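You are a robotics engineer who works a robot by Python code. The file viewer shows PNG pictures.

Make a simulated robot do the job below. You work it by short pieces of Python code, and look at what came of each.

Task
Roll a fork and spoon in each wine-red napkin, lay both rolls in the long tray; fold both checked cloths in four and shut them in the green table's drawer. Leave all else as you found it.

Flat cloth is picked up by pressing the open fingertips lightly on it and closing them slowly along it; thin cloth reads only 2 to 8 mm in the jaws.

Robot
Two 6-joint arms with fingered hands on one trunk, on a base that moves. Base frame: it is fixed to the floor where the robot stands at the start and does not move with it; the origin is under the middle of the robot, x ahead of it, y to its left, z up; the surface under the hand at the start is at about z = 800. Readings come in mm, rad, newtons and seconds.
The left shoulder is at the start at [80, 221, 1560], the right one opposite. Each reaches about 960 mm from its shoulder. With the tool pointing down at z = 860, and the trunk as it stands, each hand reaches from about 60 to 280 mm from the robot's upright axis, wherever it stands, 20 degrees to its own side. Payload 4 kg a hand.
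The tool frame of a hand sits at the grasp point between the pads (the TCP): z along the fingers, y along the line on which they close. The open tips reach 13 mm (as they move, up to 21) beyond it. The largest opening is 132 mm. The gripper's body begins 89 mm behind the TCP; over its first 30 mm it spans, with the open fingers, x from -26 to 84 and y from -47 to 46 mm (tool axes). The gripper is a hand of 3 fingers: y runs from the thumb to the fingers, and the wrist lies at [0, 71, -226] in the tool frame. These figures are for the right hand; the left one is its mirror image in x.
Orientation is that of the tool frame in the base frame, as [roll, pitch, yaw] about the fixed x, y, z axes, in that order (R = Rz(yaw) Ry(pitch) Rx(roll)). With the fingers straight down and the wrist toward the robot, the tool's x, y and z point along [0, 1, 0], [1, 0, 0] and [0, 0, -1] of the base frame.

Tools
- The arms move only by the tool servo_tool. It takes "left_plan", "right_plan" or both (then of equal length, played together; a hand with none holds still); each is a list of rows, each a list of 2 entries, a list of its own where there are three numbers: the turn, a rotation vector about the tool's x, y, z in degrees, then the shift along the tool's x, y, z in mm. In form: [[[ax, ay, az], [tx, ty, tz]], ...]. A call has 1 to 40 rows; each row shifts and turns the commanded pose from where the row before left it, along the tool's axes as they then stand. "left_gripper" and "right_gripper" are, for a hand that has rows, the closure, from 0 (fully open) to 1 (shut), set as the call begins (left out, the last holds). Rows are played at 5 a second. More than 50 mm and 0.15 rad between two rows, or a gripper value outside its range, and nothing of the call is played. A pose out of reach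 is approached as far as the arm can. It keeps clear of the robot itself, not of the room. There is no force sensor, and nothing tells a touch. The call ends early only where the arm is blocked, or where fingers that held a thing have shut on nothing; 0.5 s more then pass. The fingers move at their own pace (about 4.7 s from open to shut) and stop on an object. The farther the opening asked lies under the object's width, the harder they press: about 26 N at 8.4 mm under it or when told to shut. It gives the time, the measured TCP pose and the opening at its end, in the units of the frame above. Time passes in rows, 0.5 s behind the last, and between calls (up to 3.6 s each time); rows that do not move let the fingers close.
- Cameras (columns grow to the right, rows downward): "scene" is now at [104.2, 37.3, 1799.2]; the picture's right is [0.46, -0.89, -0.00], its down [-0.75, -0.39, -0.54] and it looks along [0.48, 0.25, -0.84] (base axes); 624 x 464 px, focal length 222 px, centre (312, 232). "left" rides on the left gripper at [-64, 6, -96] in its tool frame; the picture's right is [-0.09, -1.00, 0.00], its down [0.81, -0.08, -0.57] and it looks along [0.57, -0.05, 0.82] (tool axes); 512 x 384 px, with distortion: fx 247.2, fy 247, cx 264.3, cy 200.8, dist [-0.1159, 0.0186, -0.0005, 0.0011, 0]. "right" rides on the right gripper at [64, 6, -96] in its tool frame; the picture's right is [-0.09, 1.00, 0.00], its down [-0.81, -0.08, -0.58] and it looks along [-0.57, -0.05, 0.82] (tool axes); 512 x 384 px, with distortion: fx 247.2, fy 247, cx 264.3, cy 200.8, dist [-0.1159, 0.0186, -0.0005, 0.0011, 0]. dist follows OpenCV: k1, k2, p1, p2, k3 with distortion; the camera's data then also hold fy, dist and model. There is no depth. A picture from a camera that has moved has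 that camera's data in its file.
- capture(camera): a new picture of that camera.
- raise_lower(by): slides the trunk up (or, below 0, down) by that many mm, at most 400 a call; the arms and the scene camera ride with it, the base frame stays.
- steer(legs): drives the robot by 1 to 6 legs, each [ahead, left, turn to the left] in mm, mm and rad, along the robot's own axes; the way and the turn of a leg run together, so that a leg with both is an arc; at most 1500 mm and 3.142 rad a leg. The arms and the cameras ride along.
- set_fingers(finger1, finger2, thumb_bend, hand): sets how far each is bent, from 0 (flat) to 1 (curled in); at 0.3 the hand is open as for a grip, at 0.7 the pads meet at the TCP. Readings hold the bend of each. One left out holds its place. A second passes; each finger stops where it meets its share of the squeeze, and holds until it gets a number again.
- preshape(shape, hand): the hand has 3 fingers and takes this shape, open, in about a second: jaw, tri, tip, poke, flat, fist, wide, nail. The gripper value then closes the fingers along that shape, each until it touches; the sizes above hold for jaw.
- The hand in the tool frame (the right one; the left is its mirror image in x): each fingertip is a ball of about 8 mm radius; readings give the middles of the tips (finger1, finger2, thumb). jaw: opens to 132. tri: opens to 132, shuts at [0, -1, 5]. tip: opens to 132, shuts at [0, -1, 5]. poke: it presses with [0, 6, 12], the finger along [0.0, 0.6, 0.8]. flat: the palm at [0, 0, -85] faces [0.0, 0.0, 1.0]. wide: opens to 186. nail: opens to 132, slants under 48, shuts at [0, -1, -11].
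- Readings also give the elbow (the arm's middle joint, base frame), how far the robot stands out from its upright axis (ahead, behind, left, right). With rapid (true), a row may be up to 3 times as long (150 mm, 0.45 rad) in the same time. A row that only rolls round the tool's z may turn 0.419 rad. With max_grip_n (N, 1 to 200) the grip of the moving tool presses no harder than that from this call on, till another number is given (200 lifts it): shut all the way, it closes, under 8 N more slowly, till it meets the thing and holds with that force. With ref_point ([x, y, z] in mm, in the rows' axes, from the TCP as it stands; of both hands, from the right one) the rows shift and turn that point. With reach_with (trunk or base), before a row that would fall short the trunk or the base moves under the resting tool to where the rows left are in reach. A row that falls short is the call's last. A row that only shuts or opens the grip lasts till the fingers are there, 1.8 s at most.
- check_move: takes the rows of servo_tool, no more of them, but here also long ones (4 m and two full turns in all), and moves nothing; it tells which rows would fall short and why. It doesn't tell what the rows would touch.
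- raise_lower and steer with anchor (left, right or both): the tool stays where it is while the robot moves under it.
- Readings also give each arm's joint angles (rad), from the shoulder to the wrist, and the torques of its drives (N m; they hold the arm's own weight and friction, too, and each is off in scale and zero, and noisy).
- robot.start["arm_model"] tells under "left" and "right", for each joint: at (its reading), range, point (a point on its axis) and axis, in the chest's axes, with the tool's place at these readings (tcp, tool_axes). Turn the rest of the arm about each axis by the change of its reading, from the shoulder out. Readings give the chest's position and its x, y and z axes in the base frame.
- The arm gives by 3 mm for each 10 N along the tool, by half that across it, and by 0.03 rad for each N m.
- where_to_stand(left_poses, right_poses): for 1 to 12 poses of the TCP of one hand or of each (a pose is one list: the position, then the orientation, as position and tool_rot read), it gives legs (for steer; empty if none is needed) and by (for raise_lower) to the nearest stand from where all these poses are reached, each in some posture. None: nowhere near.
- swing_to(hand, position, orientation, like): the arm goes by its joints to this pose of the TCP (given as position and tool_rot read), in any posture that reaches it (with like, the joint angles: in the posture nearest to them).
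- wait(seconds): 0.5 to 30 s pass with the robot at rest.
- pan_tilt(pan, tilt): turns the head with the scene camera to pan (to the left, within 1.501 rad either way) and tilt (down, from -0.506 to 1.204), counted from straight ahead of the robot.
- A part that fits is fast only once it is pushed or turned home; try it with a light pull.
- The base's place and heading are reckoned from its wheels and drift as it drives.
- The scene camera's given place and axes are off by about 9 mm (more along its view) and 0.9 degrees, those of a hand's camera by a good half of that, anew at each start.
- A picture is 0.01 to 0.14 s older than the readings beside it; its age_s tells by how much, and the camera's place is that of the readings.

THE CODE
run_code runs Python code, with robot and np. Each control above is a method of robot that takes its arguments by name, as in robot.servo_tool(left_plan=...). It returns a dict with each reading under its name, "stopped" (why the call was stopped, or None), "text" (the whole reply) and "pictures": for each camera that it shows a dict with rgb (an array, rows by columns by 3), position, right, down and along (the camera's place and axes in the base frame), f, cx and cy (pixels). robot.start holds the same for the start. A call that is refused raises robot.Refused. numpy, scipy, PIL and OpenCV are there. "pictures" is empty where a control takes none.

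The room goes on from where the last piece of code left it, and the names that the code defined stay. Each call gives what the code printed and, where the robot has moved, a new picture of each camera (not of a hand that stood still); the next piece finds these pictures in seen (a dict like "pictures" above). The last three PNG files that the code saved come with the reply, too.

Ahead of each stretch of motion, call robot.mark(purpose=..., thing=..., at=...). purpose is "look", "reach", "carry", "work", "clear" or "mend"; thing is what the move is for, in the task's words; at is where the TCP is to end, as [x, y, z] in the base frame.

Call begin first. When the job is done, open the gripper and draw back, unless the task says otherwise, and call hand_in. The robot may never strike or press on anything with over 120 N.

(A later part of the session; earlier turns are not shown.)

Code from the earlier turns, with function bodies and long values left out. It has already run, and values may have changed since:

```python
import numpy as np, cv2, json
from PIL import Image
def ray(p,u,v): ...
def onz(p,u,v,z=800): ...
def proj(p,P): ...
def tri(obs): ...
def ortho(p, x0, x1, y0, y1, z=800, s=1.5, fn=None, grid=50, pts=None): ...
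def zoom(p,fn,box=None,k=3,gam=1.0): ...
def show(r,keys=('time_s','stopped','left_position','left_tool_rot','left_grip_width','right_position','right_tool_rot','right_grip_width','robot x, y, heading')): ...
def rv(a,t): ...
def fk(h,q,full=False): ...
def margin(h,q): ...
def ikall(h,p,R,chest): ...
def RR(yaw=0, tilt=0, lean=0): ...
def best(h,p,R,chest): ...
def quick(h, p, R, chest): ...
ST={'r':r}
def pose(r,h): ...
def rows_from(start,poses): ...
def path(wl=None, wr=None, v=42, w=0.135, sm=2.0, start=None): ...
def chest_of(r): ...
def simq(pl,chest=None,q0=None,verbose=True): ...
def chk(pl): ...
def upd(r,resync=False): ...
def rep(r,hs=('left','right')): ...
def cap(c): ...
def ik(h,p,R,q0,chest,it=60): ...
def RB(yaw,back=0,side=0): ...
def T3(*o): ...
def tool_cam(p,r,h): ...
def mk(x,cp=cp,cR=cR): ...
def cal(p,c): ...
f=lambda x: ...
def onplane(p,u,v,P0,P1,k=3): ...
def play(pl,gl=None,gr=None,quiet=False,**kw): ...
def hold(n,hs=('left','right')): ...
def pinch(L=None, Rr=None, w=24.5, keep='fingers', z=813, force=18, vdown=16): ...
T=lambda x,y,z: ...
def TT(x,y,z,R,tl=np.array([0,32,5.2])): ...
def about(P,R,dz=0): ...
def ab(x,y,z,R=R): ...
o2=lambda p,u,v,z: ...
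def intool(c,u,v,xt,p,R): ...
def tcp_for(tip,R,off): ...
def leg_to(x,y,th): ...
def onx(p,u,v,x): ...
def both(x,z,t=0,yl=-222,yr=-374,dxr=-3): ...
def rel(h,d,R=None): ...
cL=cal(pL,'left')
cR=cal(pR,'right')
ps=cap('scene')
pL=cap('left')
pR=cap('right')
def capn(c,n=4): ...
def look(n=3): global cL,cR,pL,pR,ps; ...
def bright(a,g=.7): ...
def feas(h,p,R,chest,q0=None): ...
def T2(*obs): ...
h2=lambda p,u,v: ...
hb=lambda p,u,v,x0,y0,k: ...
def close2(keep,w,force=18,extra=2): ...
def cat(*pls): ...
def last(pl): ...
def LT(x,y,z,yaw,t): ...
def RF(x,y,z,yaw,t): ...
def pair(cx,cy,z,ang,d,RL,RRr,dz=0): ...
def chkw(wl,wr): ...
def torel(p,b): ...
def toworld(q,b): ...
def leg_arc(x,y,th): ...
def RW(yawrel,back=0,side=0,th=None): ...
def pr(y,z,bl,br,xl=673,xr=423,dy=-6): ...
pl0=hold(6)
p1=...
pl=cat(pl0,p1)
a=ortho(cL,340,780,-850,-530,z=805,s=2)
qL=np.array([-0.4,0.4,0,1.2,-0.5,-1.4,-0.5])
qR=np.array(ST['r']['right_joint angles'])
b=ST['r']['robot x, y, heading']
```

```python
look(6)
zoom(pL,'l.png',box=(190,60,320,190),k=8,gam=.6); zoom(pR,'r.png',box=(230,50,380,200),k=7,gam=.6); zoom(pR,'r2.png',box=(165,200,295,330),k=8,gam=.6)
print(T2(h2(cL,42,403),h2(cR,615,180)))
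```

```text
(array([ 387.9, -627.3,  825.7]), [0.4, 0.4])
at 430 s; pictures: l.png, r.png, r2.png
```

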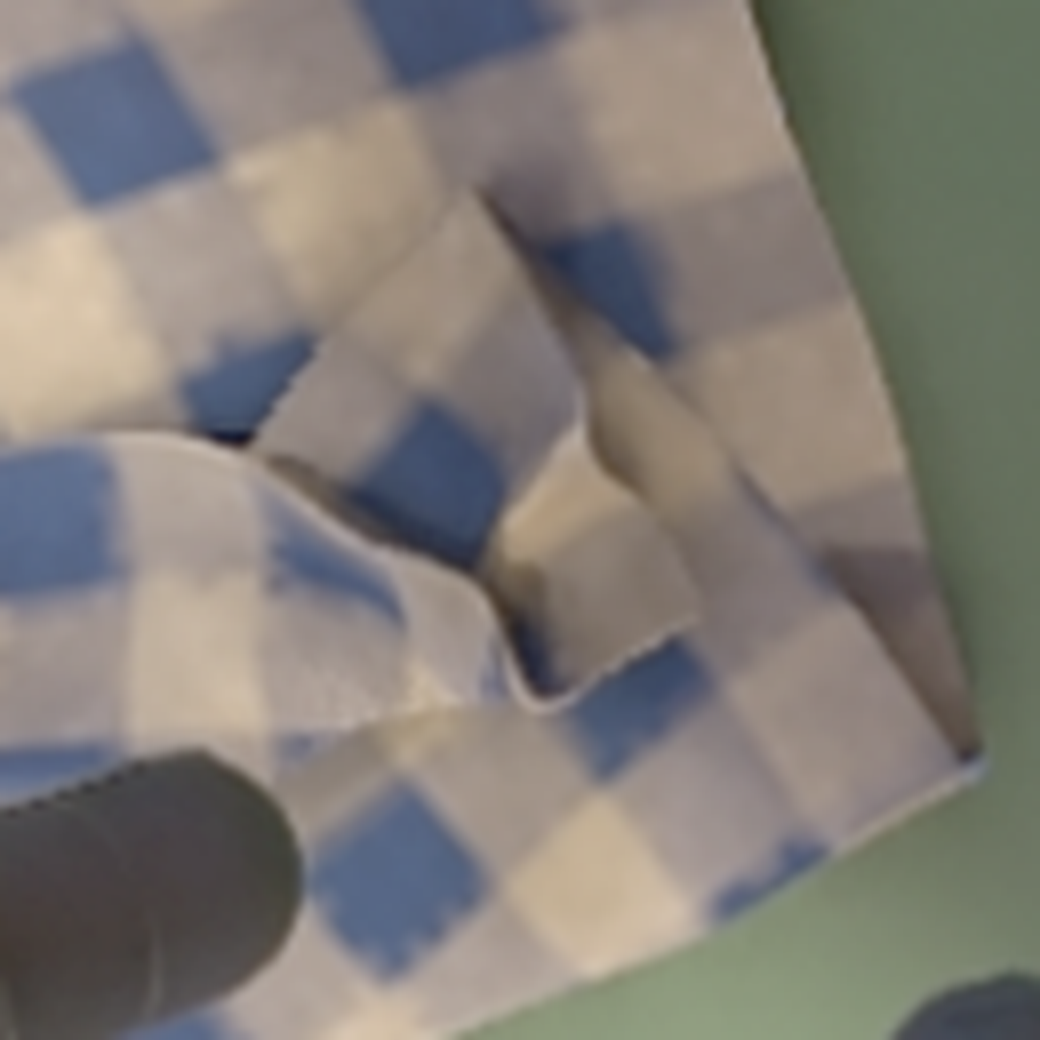

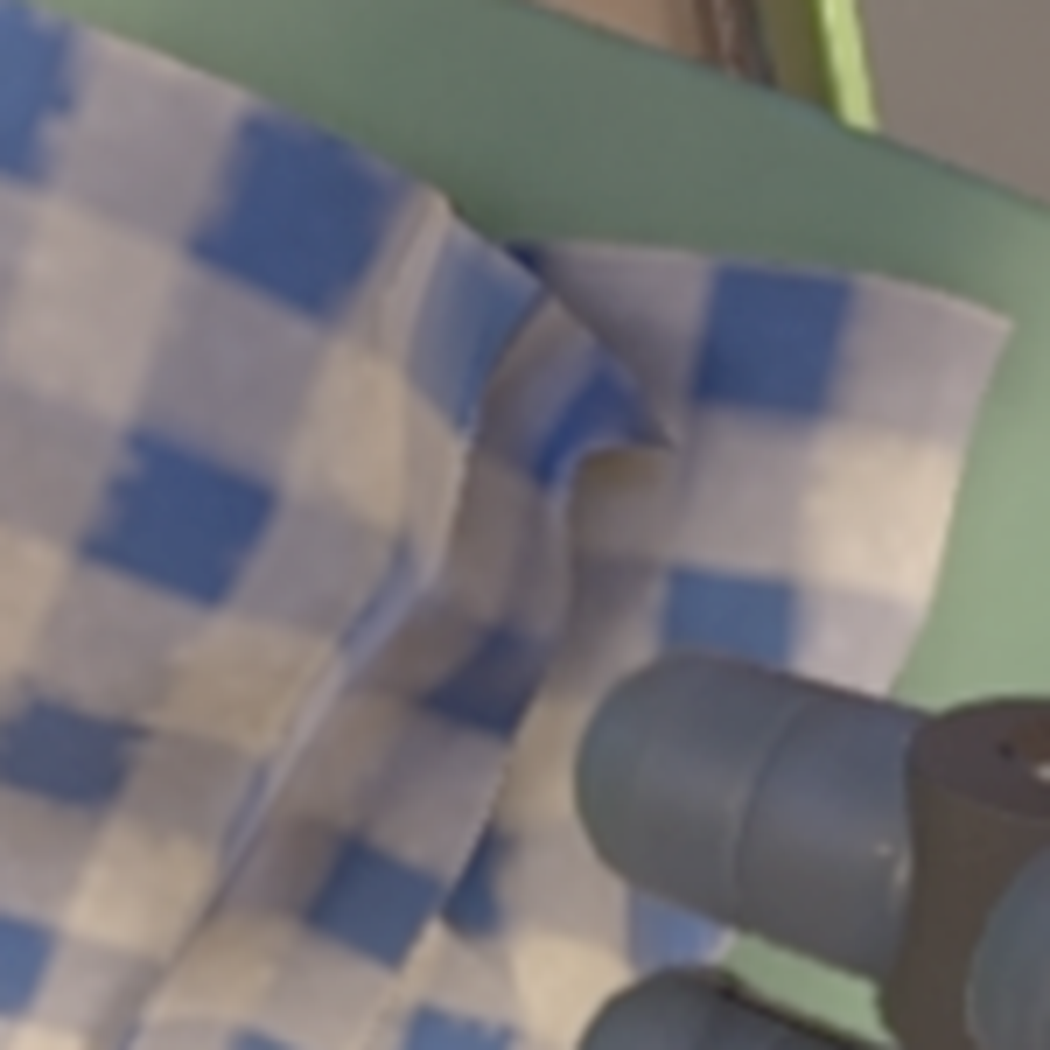

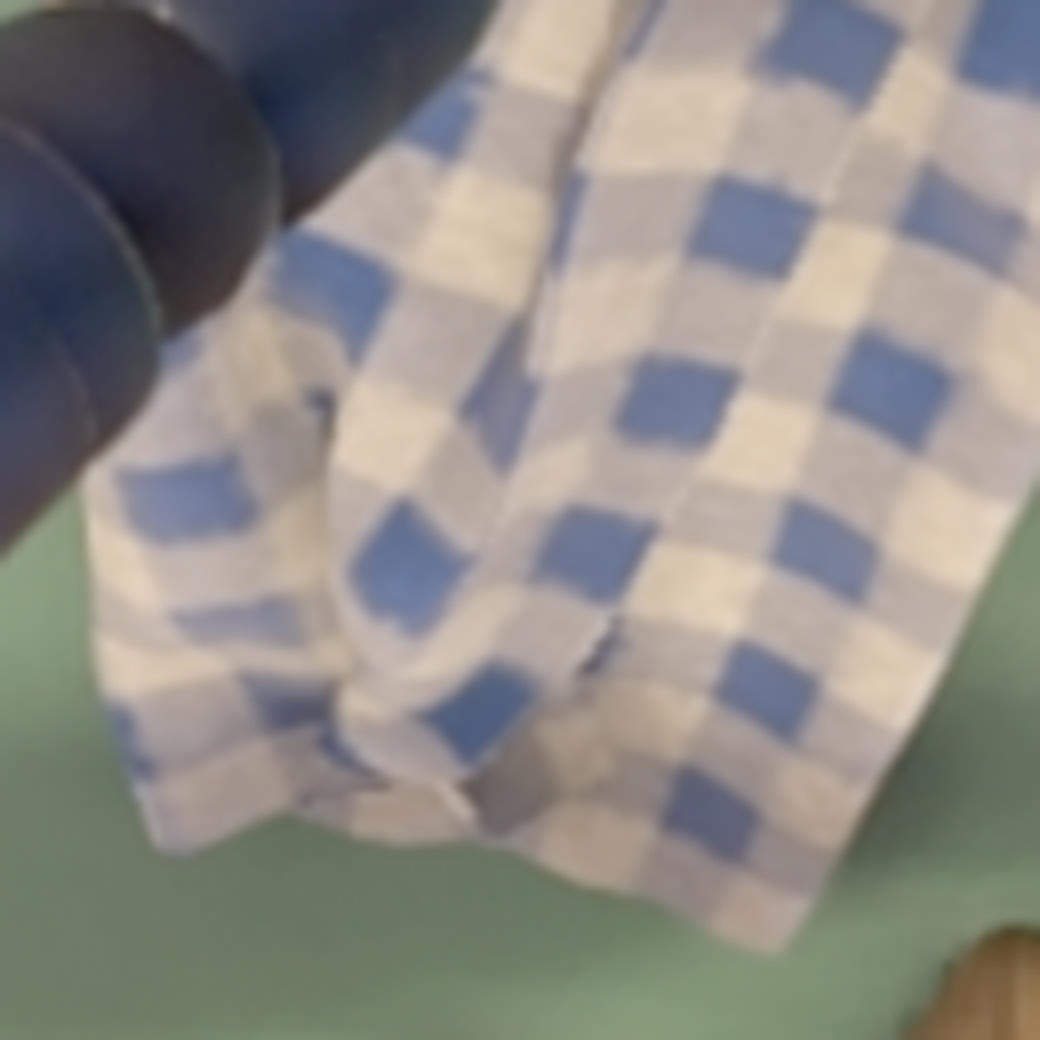

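```python
L=lambda u,v:hb(cL,u,v,190,60,8); R2=lambda u,v:hb(cR,u,v,165,200,8); R1=lambda u,v:hb(cR,u,v,230,50,7)
print('b17',T2(L(335,565),R2(483,712)),'b15',T2(L(45,522),R2(595,553)),'crest',T2(L(490,600),R2(440,778)),'lower blue',T2(L(100,120),R2(768,690)))
print('D ridge', [onz(cR,230+u/7,50+v/7,z).round() for u,v,z in((470,440,824),(435,580,820),(300,730,816))], 'D tip',onz(cR,230+675/7,50+445/7,808).round())
ch=chest_of(ST['r'])
for yaw,lean in((125,0),(115,10),(115,-10),(108,10),(108,-10),(105,-14),(105,14)):
    R=RR(yaw)@rv([0,1,0],np.radians(lean)); print(yaw,lean,R[:,2].round(2),*feas('left',(690,-724,813),R,ch))
```

```text
b17 (array([ 662.1, -643.6,  821. ]), [0.5, 0.5]) b15 (array([ 628.7, -630.7,  808.7]), [1.1, 1.1]) crest (array([ 677.8, -649.9,  826.2]), [1.2, 1.2]) lower blue (array([ 655.5, -592.9,  810.7]), [1.3, 1.3])
D ridge [array([ 408., -628.,  824.]), array([ 426., -626.,  820.]), array([ 452., -636.,  816.])] D tip [ 405. -600.  808.]
125 0 [ 0.  0. -1.] [-0.17  0.5   0.81 -0.18 -0.63 -2.87] 0.0
115 10 [-0.16 -0.07 -0.98] [-0.1   0.49  0.83  0.23 -0.64 -3.  ] 0.296
115 -10 [ 0.16  0.07 -0.98] [-0.22  0.5   0.8  -0.28 -0.62 -3.  ] 0.0
108 10 [-0.17 -0.05 -0.98] [-0.11  0.49  0.85  0.27 -0.68 -3.  ] 0.429
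108 -10 [ 0.17  0.05 -0.98] [-0.22  0.49  0.81 -0.17 -0.6  -3.  ] 0.185
105 -14 [ 0.23  0.06 -0.97] [-0.24  0.48  0.81 -0.24 -0.58 -3.  ] 0.193
105 14 [-0.23 -0.06 -0.97] [-0.09  0.5   0.86  0.36 -0.72 -3.  ] 0.519
at 430 s; pictures: none, as the robot has not moved
```

```python
robot.mark(purpose='mend',thing='blue checked cloth: open the untidy fold',at=[668,-648,821])
pl=path([([668,-648,850],RR(132)),([668,-648,820],RR(132),10)],[([402,-639,850],RR(95)),([402,-639,822],RR(95),10)],v=28,sm=1.5); simq(pl)
if chk(pl):
    r=play(pl)
    r=close2({'left':'none','right':'fingers'},37)
look(3); zoom(pL,'l.png',k=2,gam=.6); zoom(pR,'r.png',k=2,gam=.6)
```

```text
left 8 rows maxerr 0.000 min [-0.18  0.21  1.25 -0.43 -1.21 -2.78] max [-0.16  0.27  1.5  -0.23 -0.81 -2.45] maxstep 0.11
right 8 rows maxerr 0.001 min [-0.59 -0.06  1.59 -0.65 -1.36 -2.31] max [-0.56 -0.04  1.88 -0.51 -1.26 -1.9 ] maxstep 0.12
check: every row is in reach
t=432.1 left [ 668.2 -646.8  820.6] err [0.2 1.2 0.6] rot 0.005 w 37.6 tips [[-11.6, 25.7, 5.6], [12.4, 26.6, 5.1], [-0.7, -28.2, 3.3]] q [-0.17  0.21  1.27 -0.25 -0.82 -2.75]
t=432.1 right [ 402.1 -638.4  822.1] err [0.1 0.6 0.1] rot 0.006 w 38.5 tips [[12.5, 26.9, 6.1], [-12.3, 27.0, 4.9], [-0.3, -28.0, 4.7]] q [-0.59 -0.07  1.61 -0.66 -1.27 -1.9 ]
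t=434.3 left [ 668.2 -646.9  820.8] err [0.2 1.1 0.8] rot 0.007 w 0.0 tips [[-12.3, 3.6, 6.0], [11.5, 4.8, 5.6], [0.2, -10.3, 3.7]] q [-0.17  0.21  1.27 -0.25 -0.82 -2.75]
t=434.3 right [ 400.6 -619.2  822.2] err [0.3  0.37 0.2 ] rot 0.006 w 0.0 tips [[11.1, 3.6, 5.8], [-12.1, 4.6, 7.3], [0.0, -8.9, 5.2]] q [-0.64 -0.09  1.63 -0.67 -1.3  -1.86]
at 434 s; pictures: scene, right, left, l.png, r.png
```

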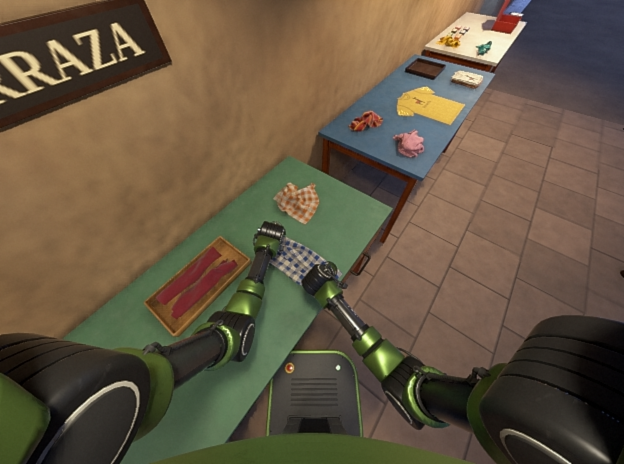

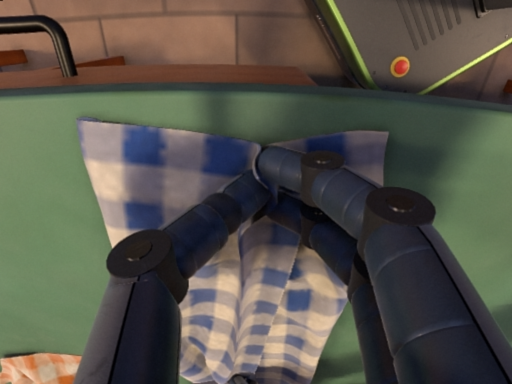

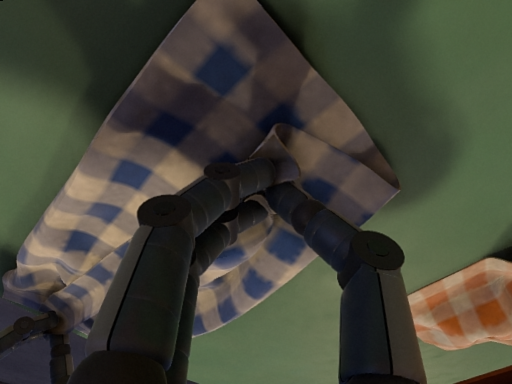

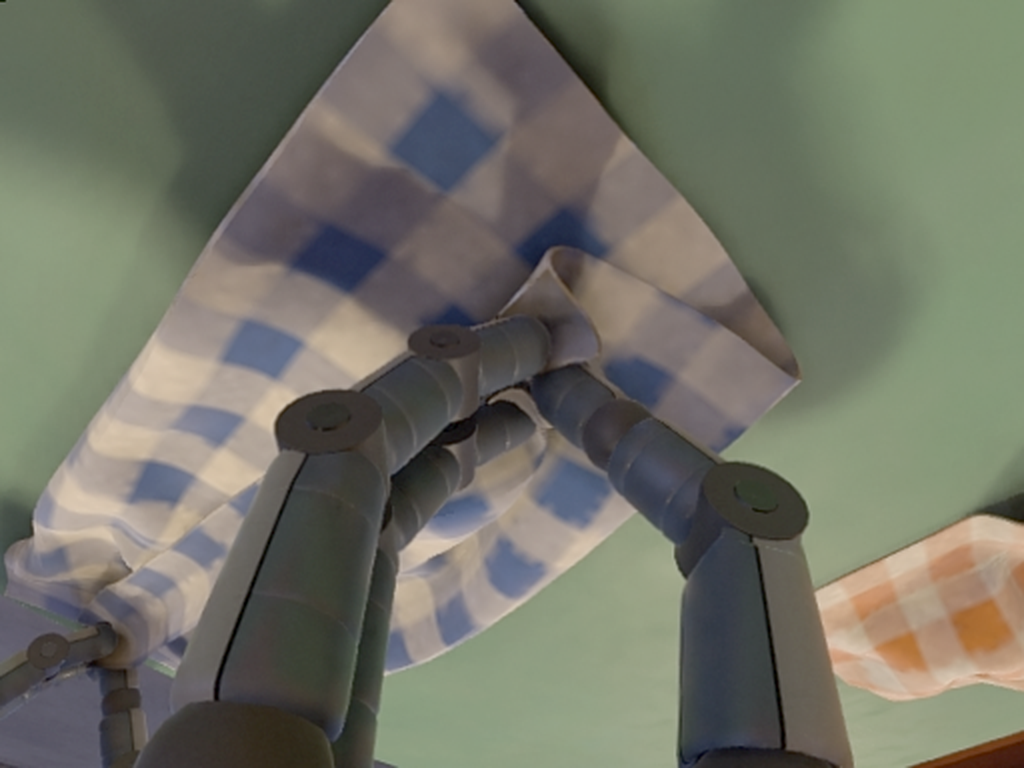

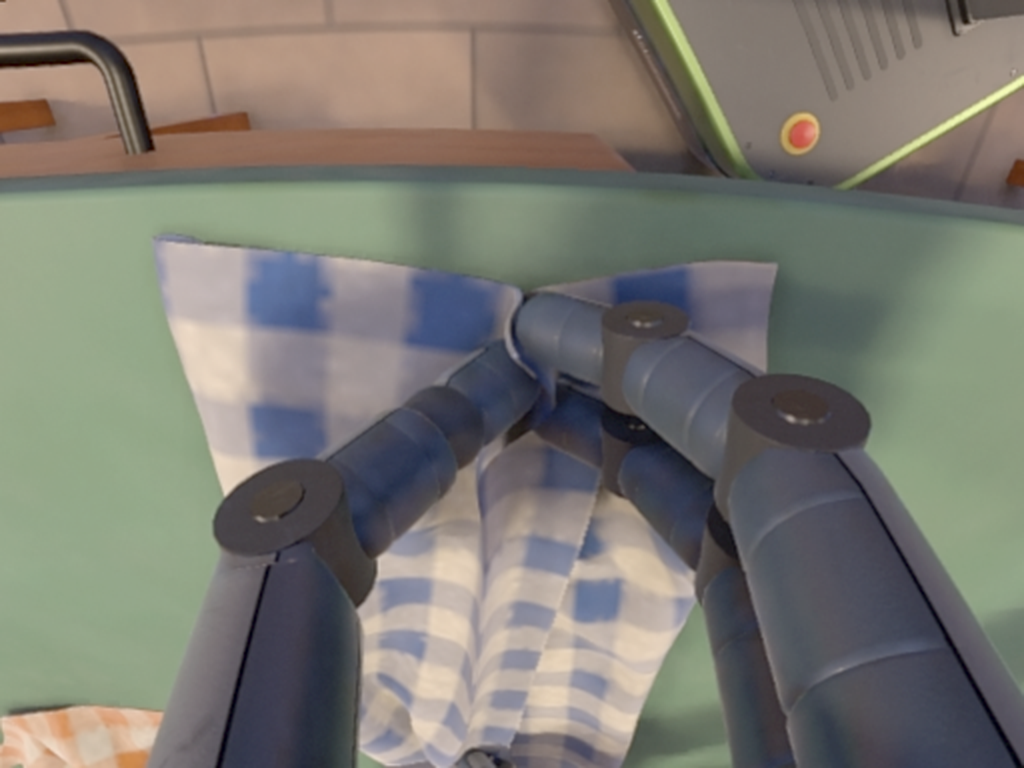

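```python
robot.mark(purpose='mend',thing='blue checked cloth: open the untidy fold',at=[670,-815,830])
p1=path([([668,-660,860],RR(132),14),([668,-712,895],RB(132,0,4))],[([401,-636,865],RR(95),14),([402,-706,908],RB(95,0,4))],v=20,sm=1.5)
p2=path([([668,-775,880],RB(132,0,8)),([668,-812,845],RB(132,0,10)),([668,-822,828],RB(132,0,10))],[([402,-775,890],RB(95,0,6)),([402,-812,850],RB(95,0,6)),([402,-826,828],RB(95,0,6))],v=20,sm=1.5,start=last(p1))
simq(cat(p1,p2))
if chk(cat(p1,p2)): r=play(p1)
look(3); zoom(pL,'l.png',k=2,gam=.6); zoom(pR,'r.png',k=2,gam=.6)
```

```text
left 19 rows maxerr 0.015 min [-0.27  0.23  0.21 -0.73 -0.92 -2.77] max [-0.16  0.83  1.34 -0.23 -0.29 -2.09] maxstep 0.33
right 19 rows maxerr 0.001 min [-0.64 -0.07  1.3  -0.66 -1.36 -2.19] max [-0.24  0.19  1.77 -0.64 -0.97 -1.88] maxstep 0.07
check: every row is in reach
t=436.8 left [ 668.4 -711.1  895.3] err [0.4 0.9 0.3] rot 0.005 w 0.0 tips [[-12.3, 3.6, 6.0], [12.2, 2.5, 6.3], [0.2, -10.3, 3.7]] q [-0.21  0.32  1.33 -0.23 -0.93 -2.73]
t=436.8 right [ 402.4 -705.5  908.4] err [0.4 0.5 0.4] rot 0.004 w 0.0 tips [[11.1, 3.6, 5.8], [-12.1, 4.6, 7.3], [0.0, -8.9, 5.2]] q [-0.46 -0.01  1.79 -0.65 -1.35 -2.14]
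at 437 s; pictures: scene, right, left, l.png, r.png
```

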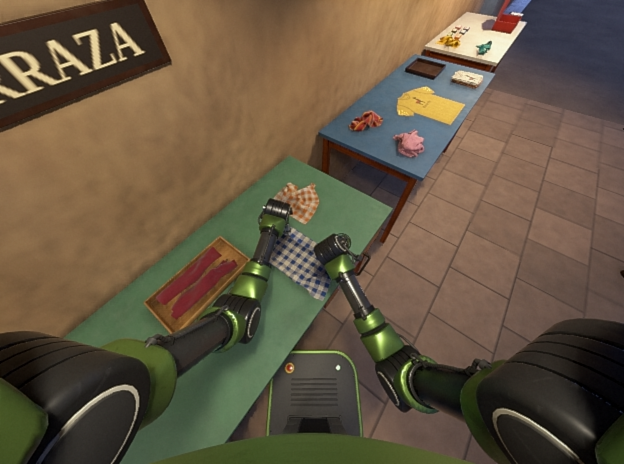

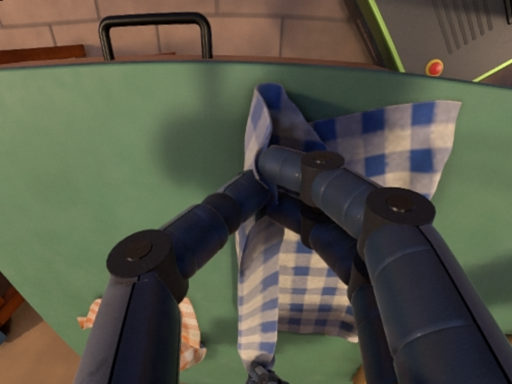

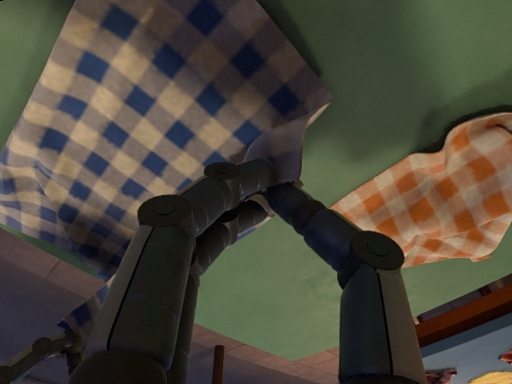

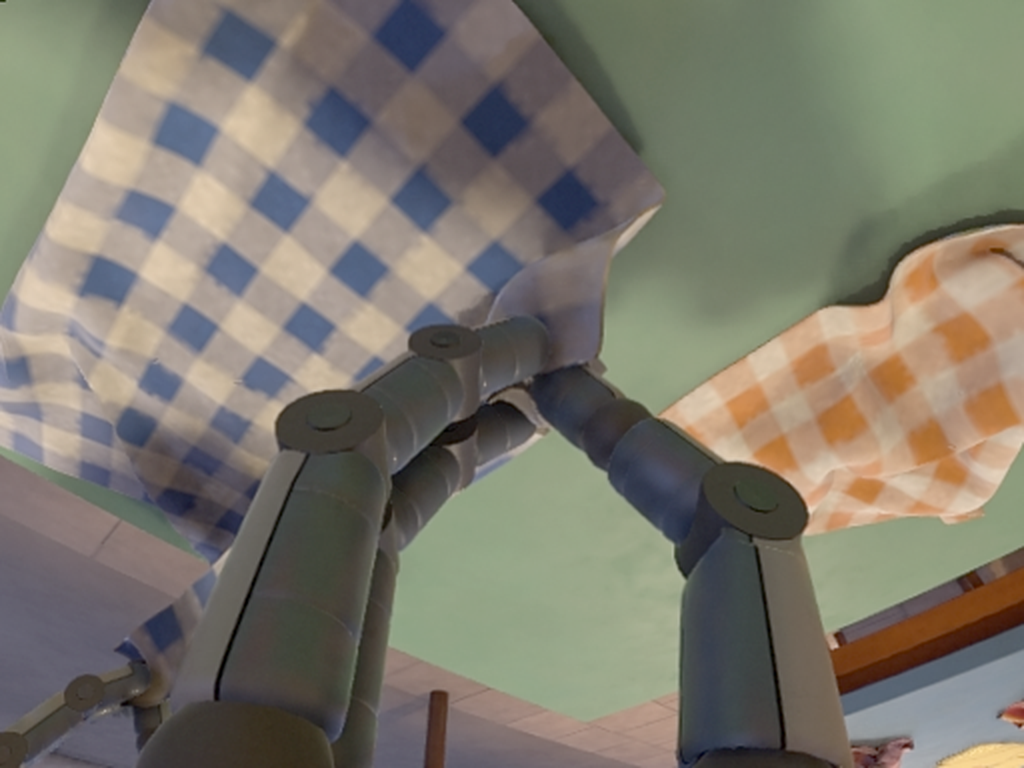

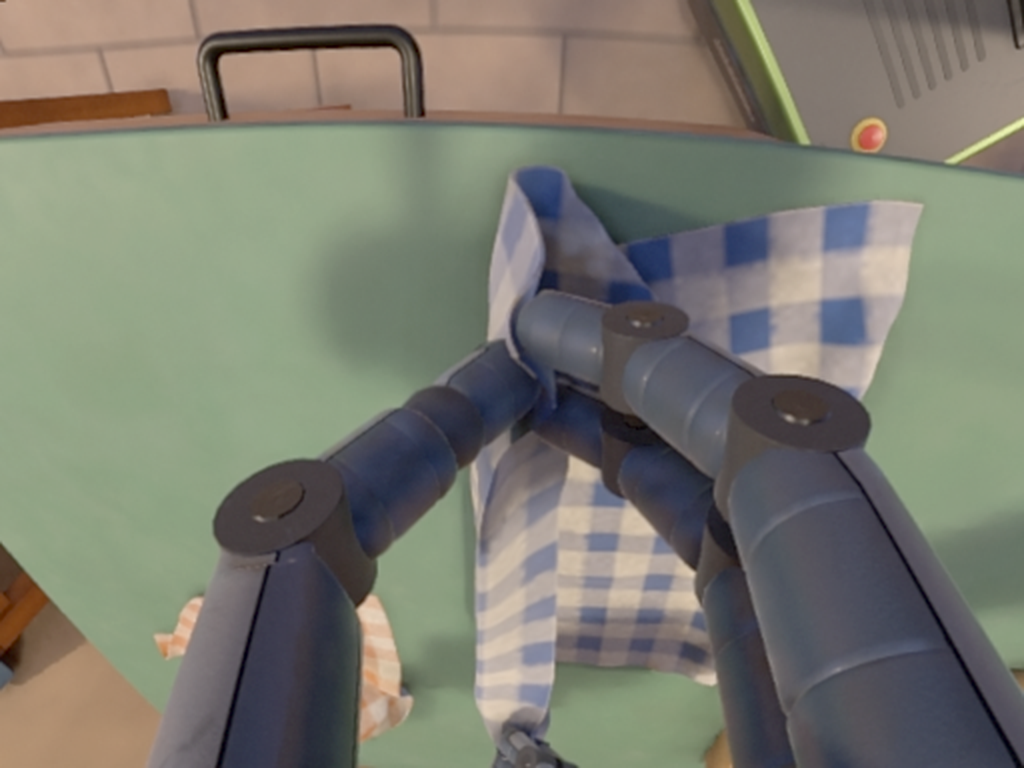

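```python
p2=path([([668,-772,882],RB(132,0,8)),([666,-806,850],RB(132,0,12)),([664,-822,832],RB(132,0,14))],[([402,-785,890],RB(95,0,6)),([402,-830,850],RB(95,0,6)),([402,-858,828],RB(95,0,6))],v=18,sm=1.5)
simq(p2)
if chk(p2): r=play(p2)
look(3); zoom(pR,'r.png',k=2,gam=.6)
a=ortho(cL,340,780,-920,-530,z=803,s=2); b=ortho(cR,340,780,-920,-530,z=803,s=2)
Image.fromarray(bright(np.hstack([a,b]))).save('o.png'); ortho(ps,340,780,-920,-530,z=803,s=2,fn='s.png');
```

```text
left 12 rows maxerr 0.001 min [-0.26  0.34  0.48 -0.56 -0.91 -2.73] max [-0.21  0.69  1.29 -0.23 -0.34 -2.25] maxstep 0.12
right 12 rows maxerr 0.001 min [-0.45  0.01  1.21 -0.65 -1.33 -2.21] max [-0.19  0.25  1.76 -0.63 -0.92 -2.14] maxstep 0.07
check: every row is in reach
t=440.4 left [ 664.1 -821.7  832.5] err [0.1 0.3 0.5] rot 0.003 w 0.0 tips [[-12.3, 3.6, 6.0], [12.2, 2.5, 6.3], [0.2, -10.3, 3.7]] q [-0.27  0.65  0.56 -0.53 -0.37 -2.29]
t=440.4 right [ 402.3 -857.9  828. ] err [0.3 0.1 0. ] rot 0.002 w 0.0 tips [[11.1, 3.6, 5.8], [-12.1, 4.6, 7.3], [-0.9, -7.8, 4.1]] q [-0.18  0.23  1.24 -0.64 -0.93 -2.18]
at 441 s; pictures: scene, right, left, r.png, o.png, s.png
```

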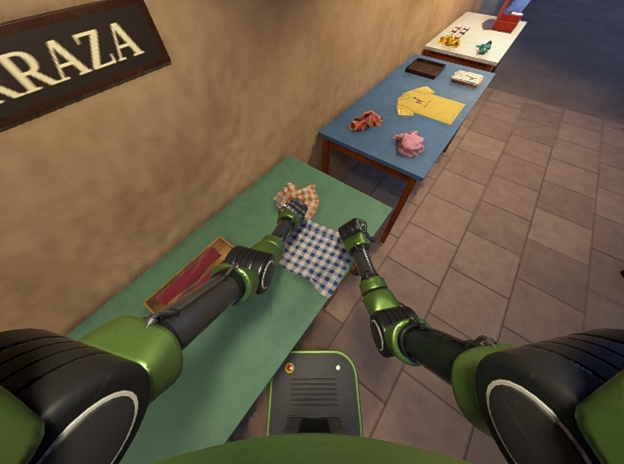

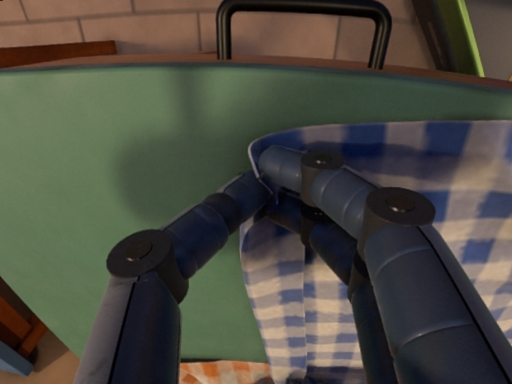

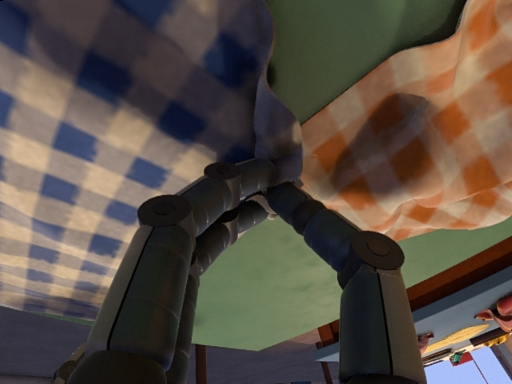

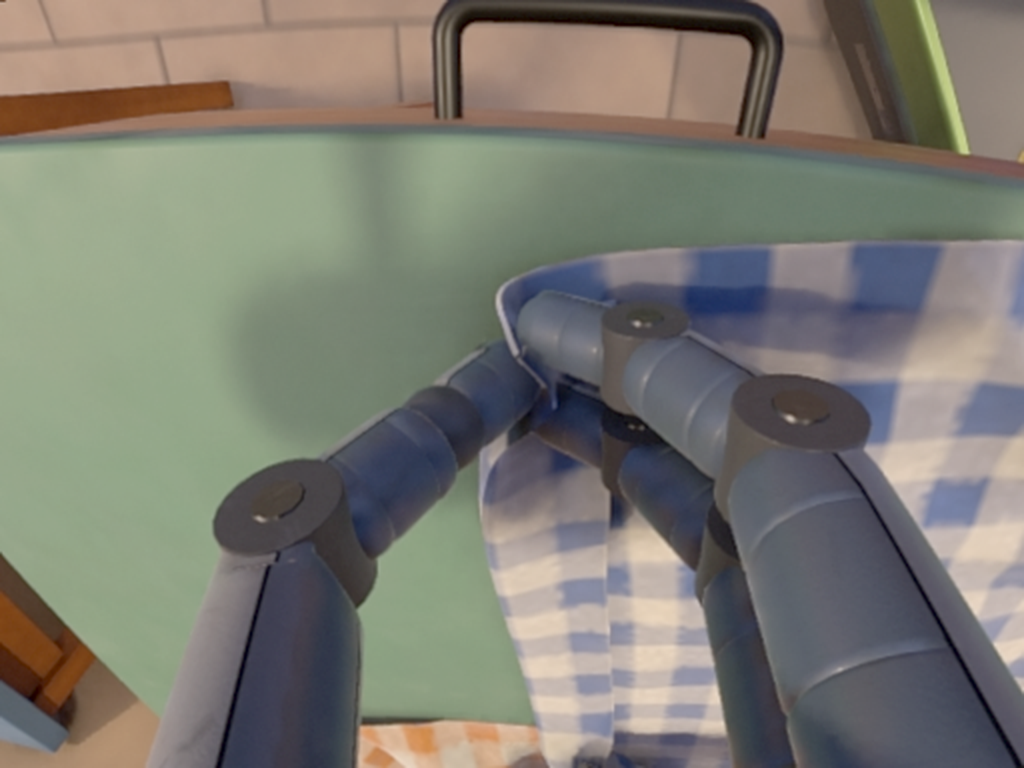

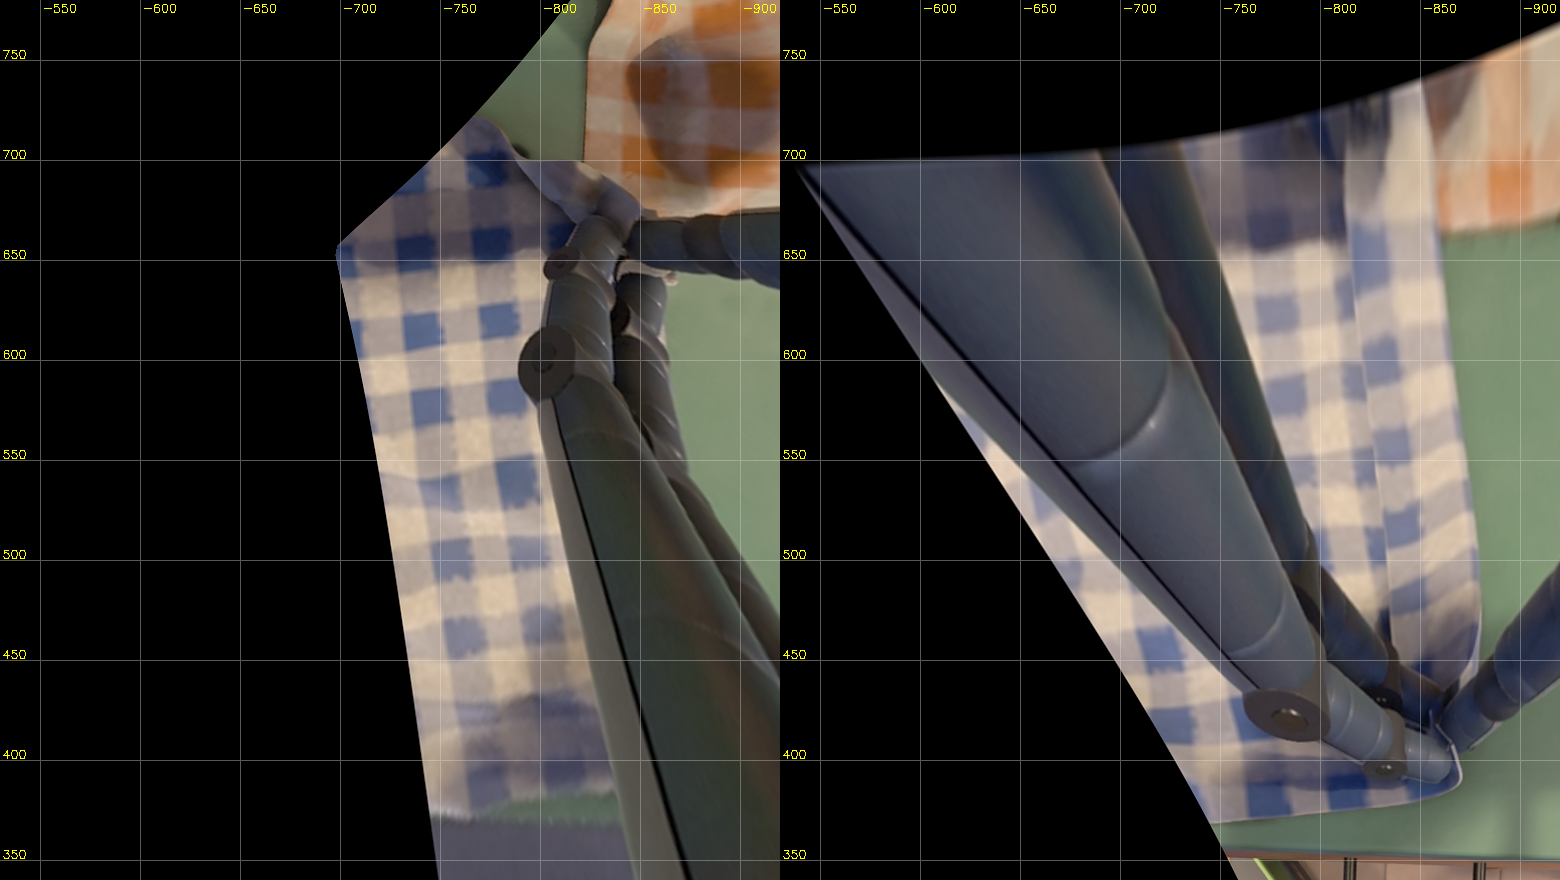

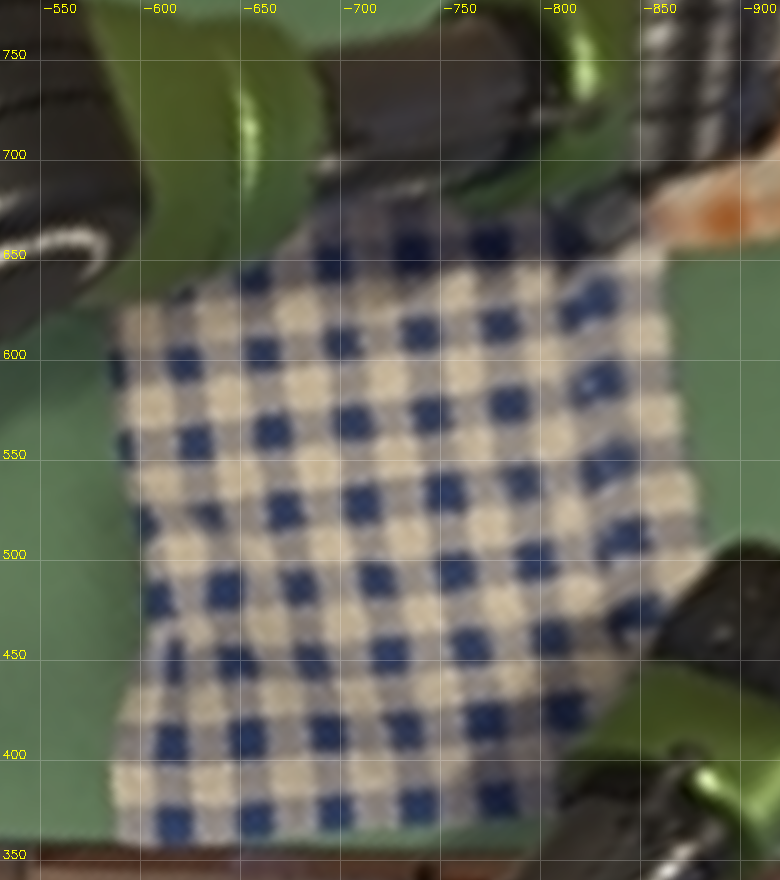

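```python
robot.mark(purpose='reach',thing='blue checked cloth: midline',at=[690,-705,870])
pl0=hold(4)
p1=path([([664,-816,865],RB(132,0,12),14),([688,-706,872],RR(127))],[([402,-855,860],RB(95,0,6),14),([402,-744,872],RR(98))],v=26,sm=1.5)
pl=cat(pl0,p1); simq(pl)
if chk(pl): r=play(pl,gl=.74,gr=.74)
look(3); zoom(pR,'r.png',k=2,gam=.6); zoom(pL,'l.png',k=2,gam=.6)
a=ortho(cL,340,780,-900,-550,z=803,s=2.4); b=ortho(cR,340,780,-900,-550,z=803,s=2.4)
Image.fromarray(bright(np.hstack([a,b]))).save('o.png')
```

```text
left 13 rows maxerr 0.001 min [-0.26  0.38  0.49 -0.55 -0.88 -2.89] max [-0.17  0.68  1.18 -0.16 -0.34 -2.26] maxstep 0.10
right 13 rows maxerr 0.001 min [-0.34  0.06  1.21 -0.65 -1.21 -2.25] max [-0.19  0.25  1.61 -0.53 -0.92 -2.17] maxstep 0.06
check: every row is in reach
t=444.8 left [ 688.2 -704.   872.5] err [0.2 2.  0.5] rot 0.005 w 36.1 tips [[-11.6, 24.7, 5.2], [12.5, 26.1, 5.5], [0.0, -26.5, 4.4]] q [-0.17  0.37  1.2  -0.15 -0.89 -2.9 ]
t=444.8 right [ 401.9 -743.4  871.9] err [-0.1  0.6 -0.1] rot 0.007 w 35.4 tips [[12.2, 25.3, 4.8], [-12.4, 24.7, 4.5], [0.1, -26.6, 4.3]] q [-0.34  0.04  1.63 -0.53 -1.2  -2.24]
at 445 s; pictures: scene, right, left, r.png, l.png, o.png
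```

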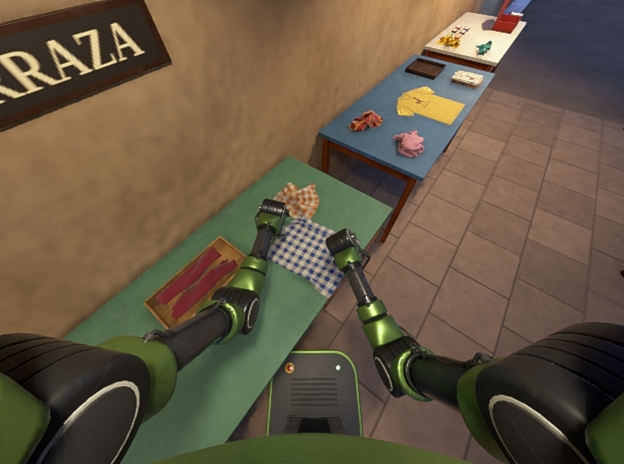

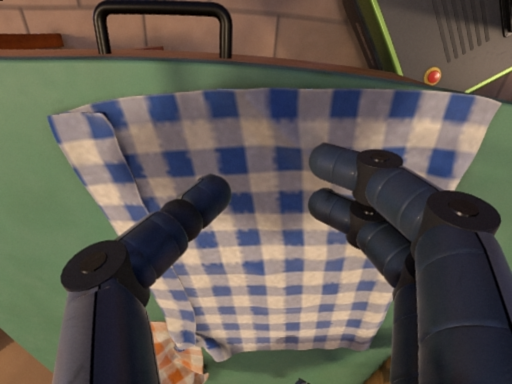

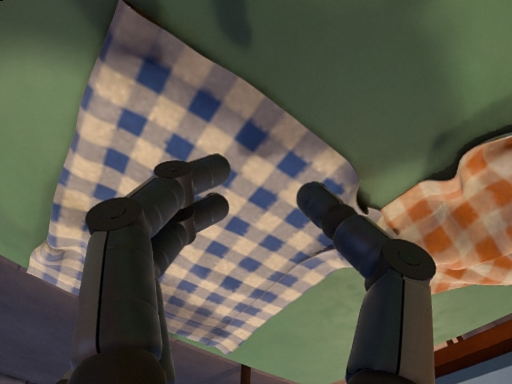

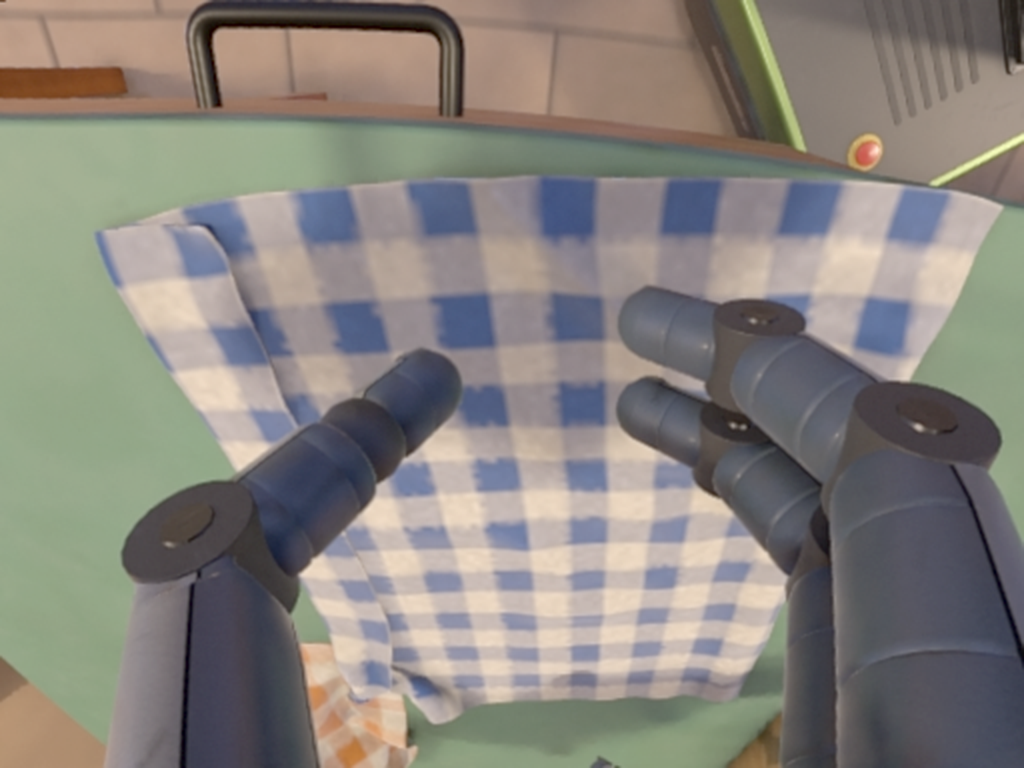

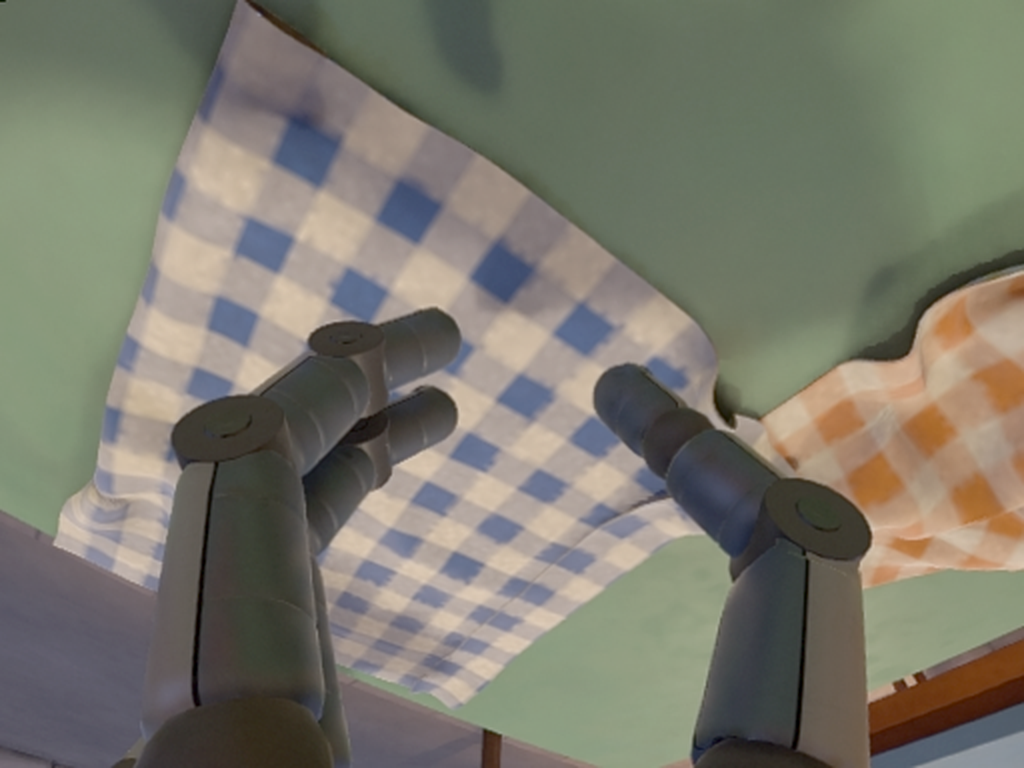

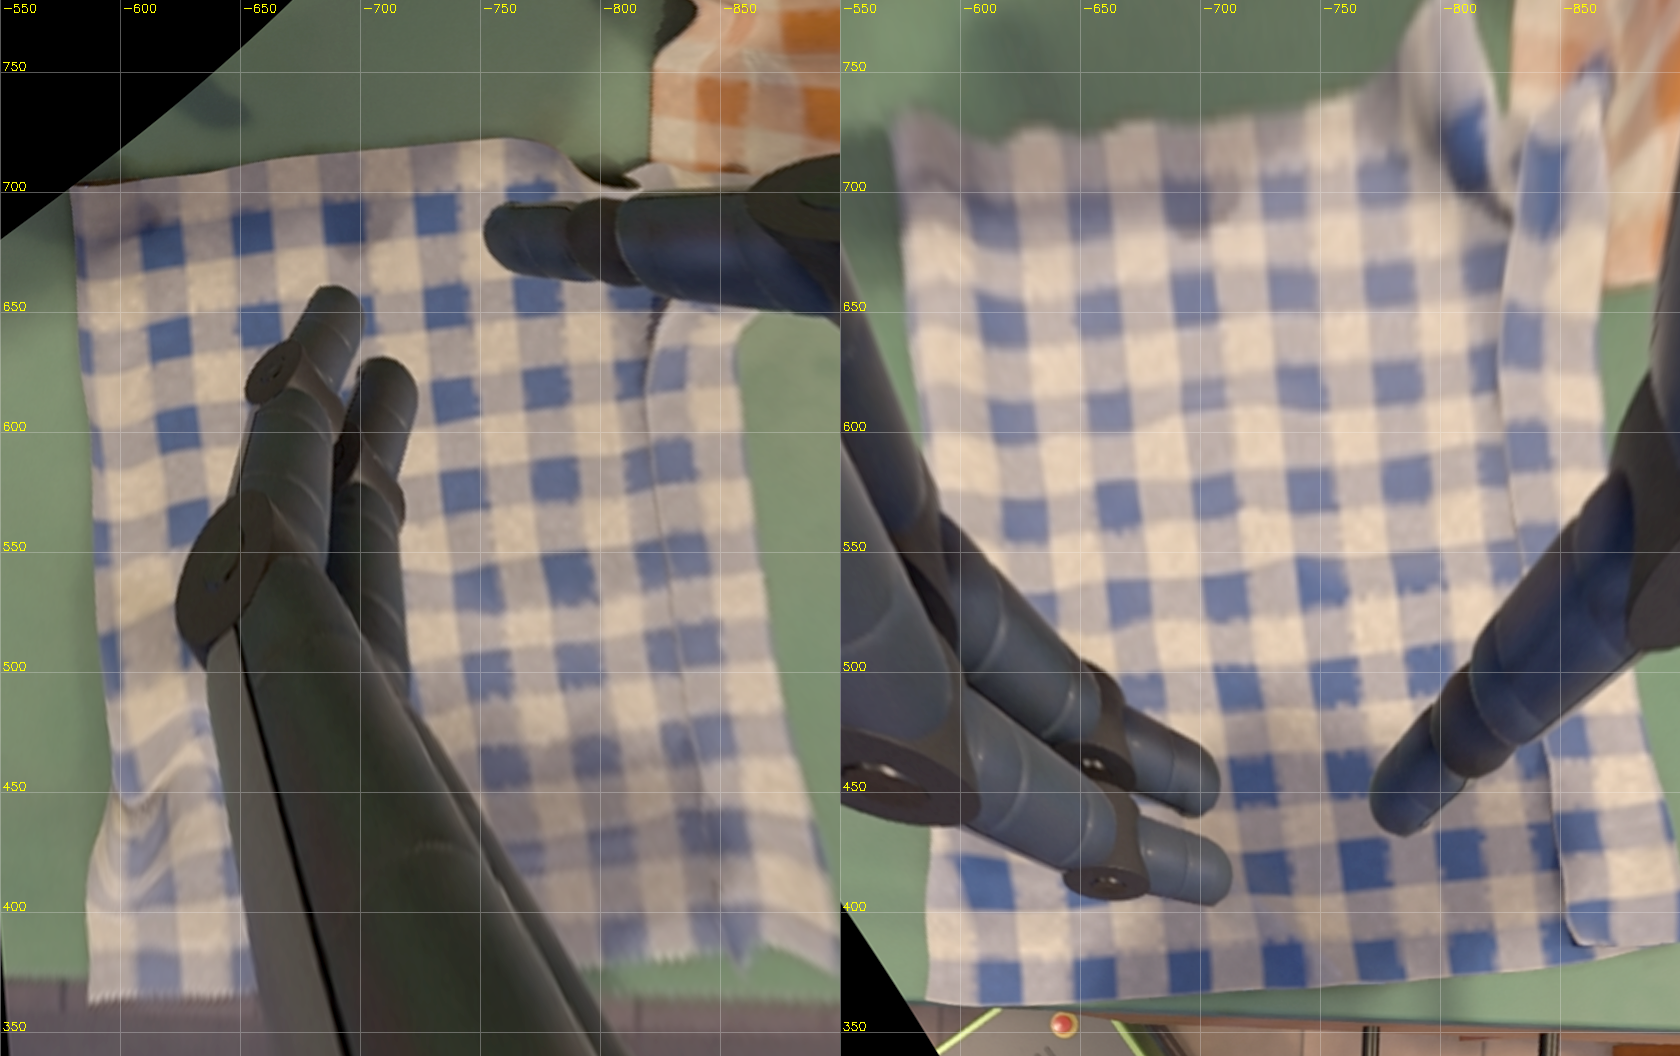

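```python
robot.mark(purpose='reach',thing='blue checked cloth: midline',at=[688,-723,813])
pl=path([([688,-724,828],RR(124)),([688,-724.5,812],RR(124),7)],[([402,-762,828],RR(98)),([402,-762.5,812.3],RR(98),7)],v=20,sm=1); simq(pl)
if chk(pl):
    r=play(pl)
    r=close2({'left':'none','right':'none'},36)
look(3); zoom(pL,'l.png',k=2,gam=.6); zoom(pR,'r.png',k=2,gam=.6)
```

```text
left 6 rows maxerr 0.000 min [-0.17  0.39  0.82 -0.16 -0.84 -2.91] max [-0.17  0.49  1.13 -0.15 -0.63 -2.89] maxstep 0.11
right 6 rows maxerr 0.001 min [-0.34  0.07  1.37 -0.56 -1.18 -2.24] max [-0.31  0.11  1.57 -0.53 -1.03 -2.18] maxstep 0.07
check: every row is in reach
t=446.4 left [ 687.9 -723.8  814.6] err [-0.1  0.7  2.6] rot 0.002 w 36.3 tips [[-11.6, 24.7, 5.2], [12.5, 26.1, 5.5], [0.0, -26.5, 4.4]] q [-0.18  0.48  0.85 -0.16 -0.65 -2.9 ]
t=446.4 right [ 402.4 -761.7  815. ] err [0.4 0.8 2.7] rot 0.004 w 35.6 tips [[12.2, 25.3, 4.8], [-12.4, 24.7, 4.5], [0.1, -26.6, 4.3]] q [-0.3   0.09  1.41 -0.56 -1.04 -2.18]
t=450.4 left [ 688.4 -725.   815.2] err [ 0.4 -0.5  3.2] rot 0.005 w 0.0 tips [[-12.2, 5.3, 5.9], [11.4, 6.0, 5.3], [-0.9, -8.0, 5.2]] q [-0.18  0.48  0.85 -0.16 -0.65 -2.9 ]
t=450.4 right [ 403.3 -762.9  815.5] err [ 1.3 -0.4  3.2] rot 0.009 w 0.0 tips [[11.7, 5.0, 5.0], [-12.5, 3.9, 6.0], [0.1, -7.1, 3.8]] q [-0.3   0.09  1.41 -0.56 -1.03 -2.18]
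at 450 s; pictures: scene, right, left, l.png, r.png
```

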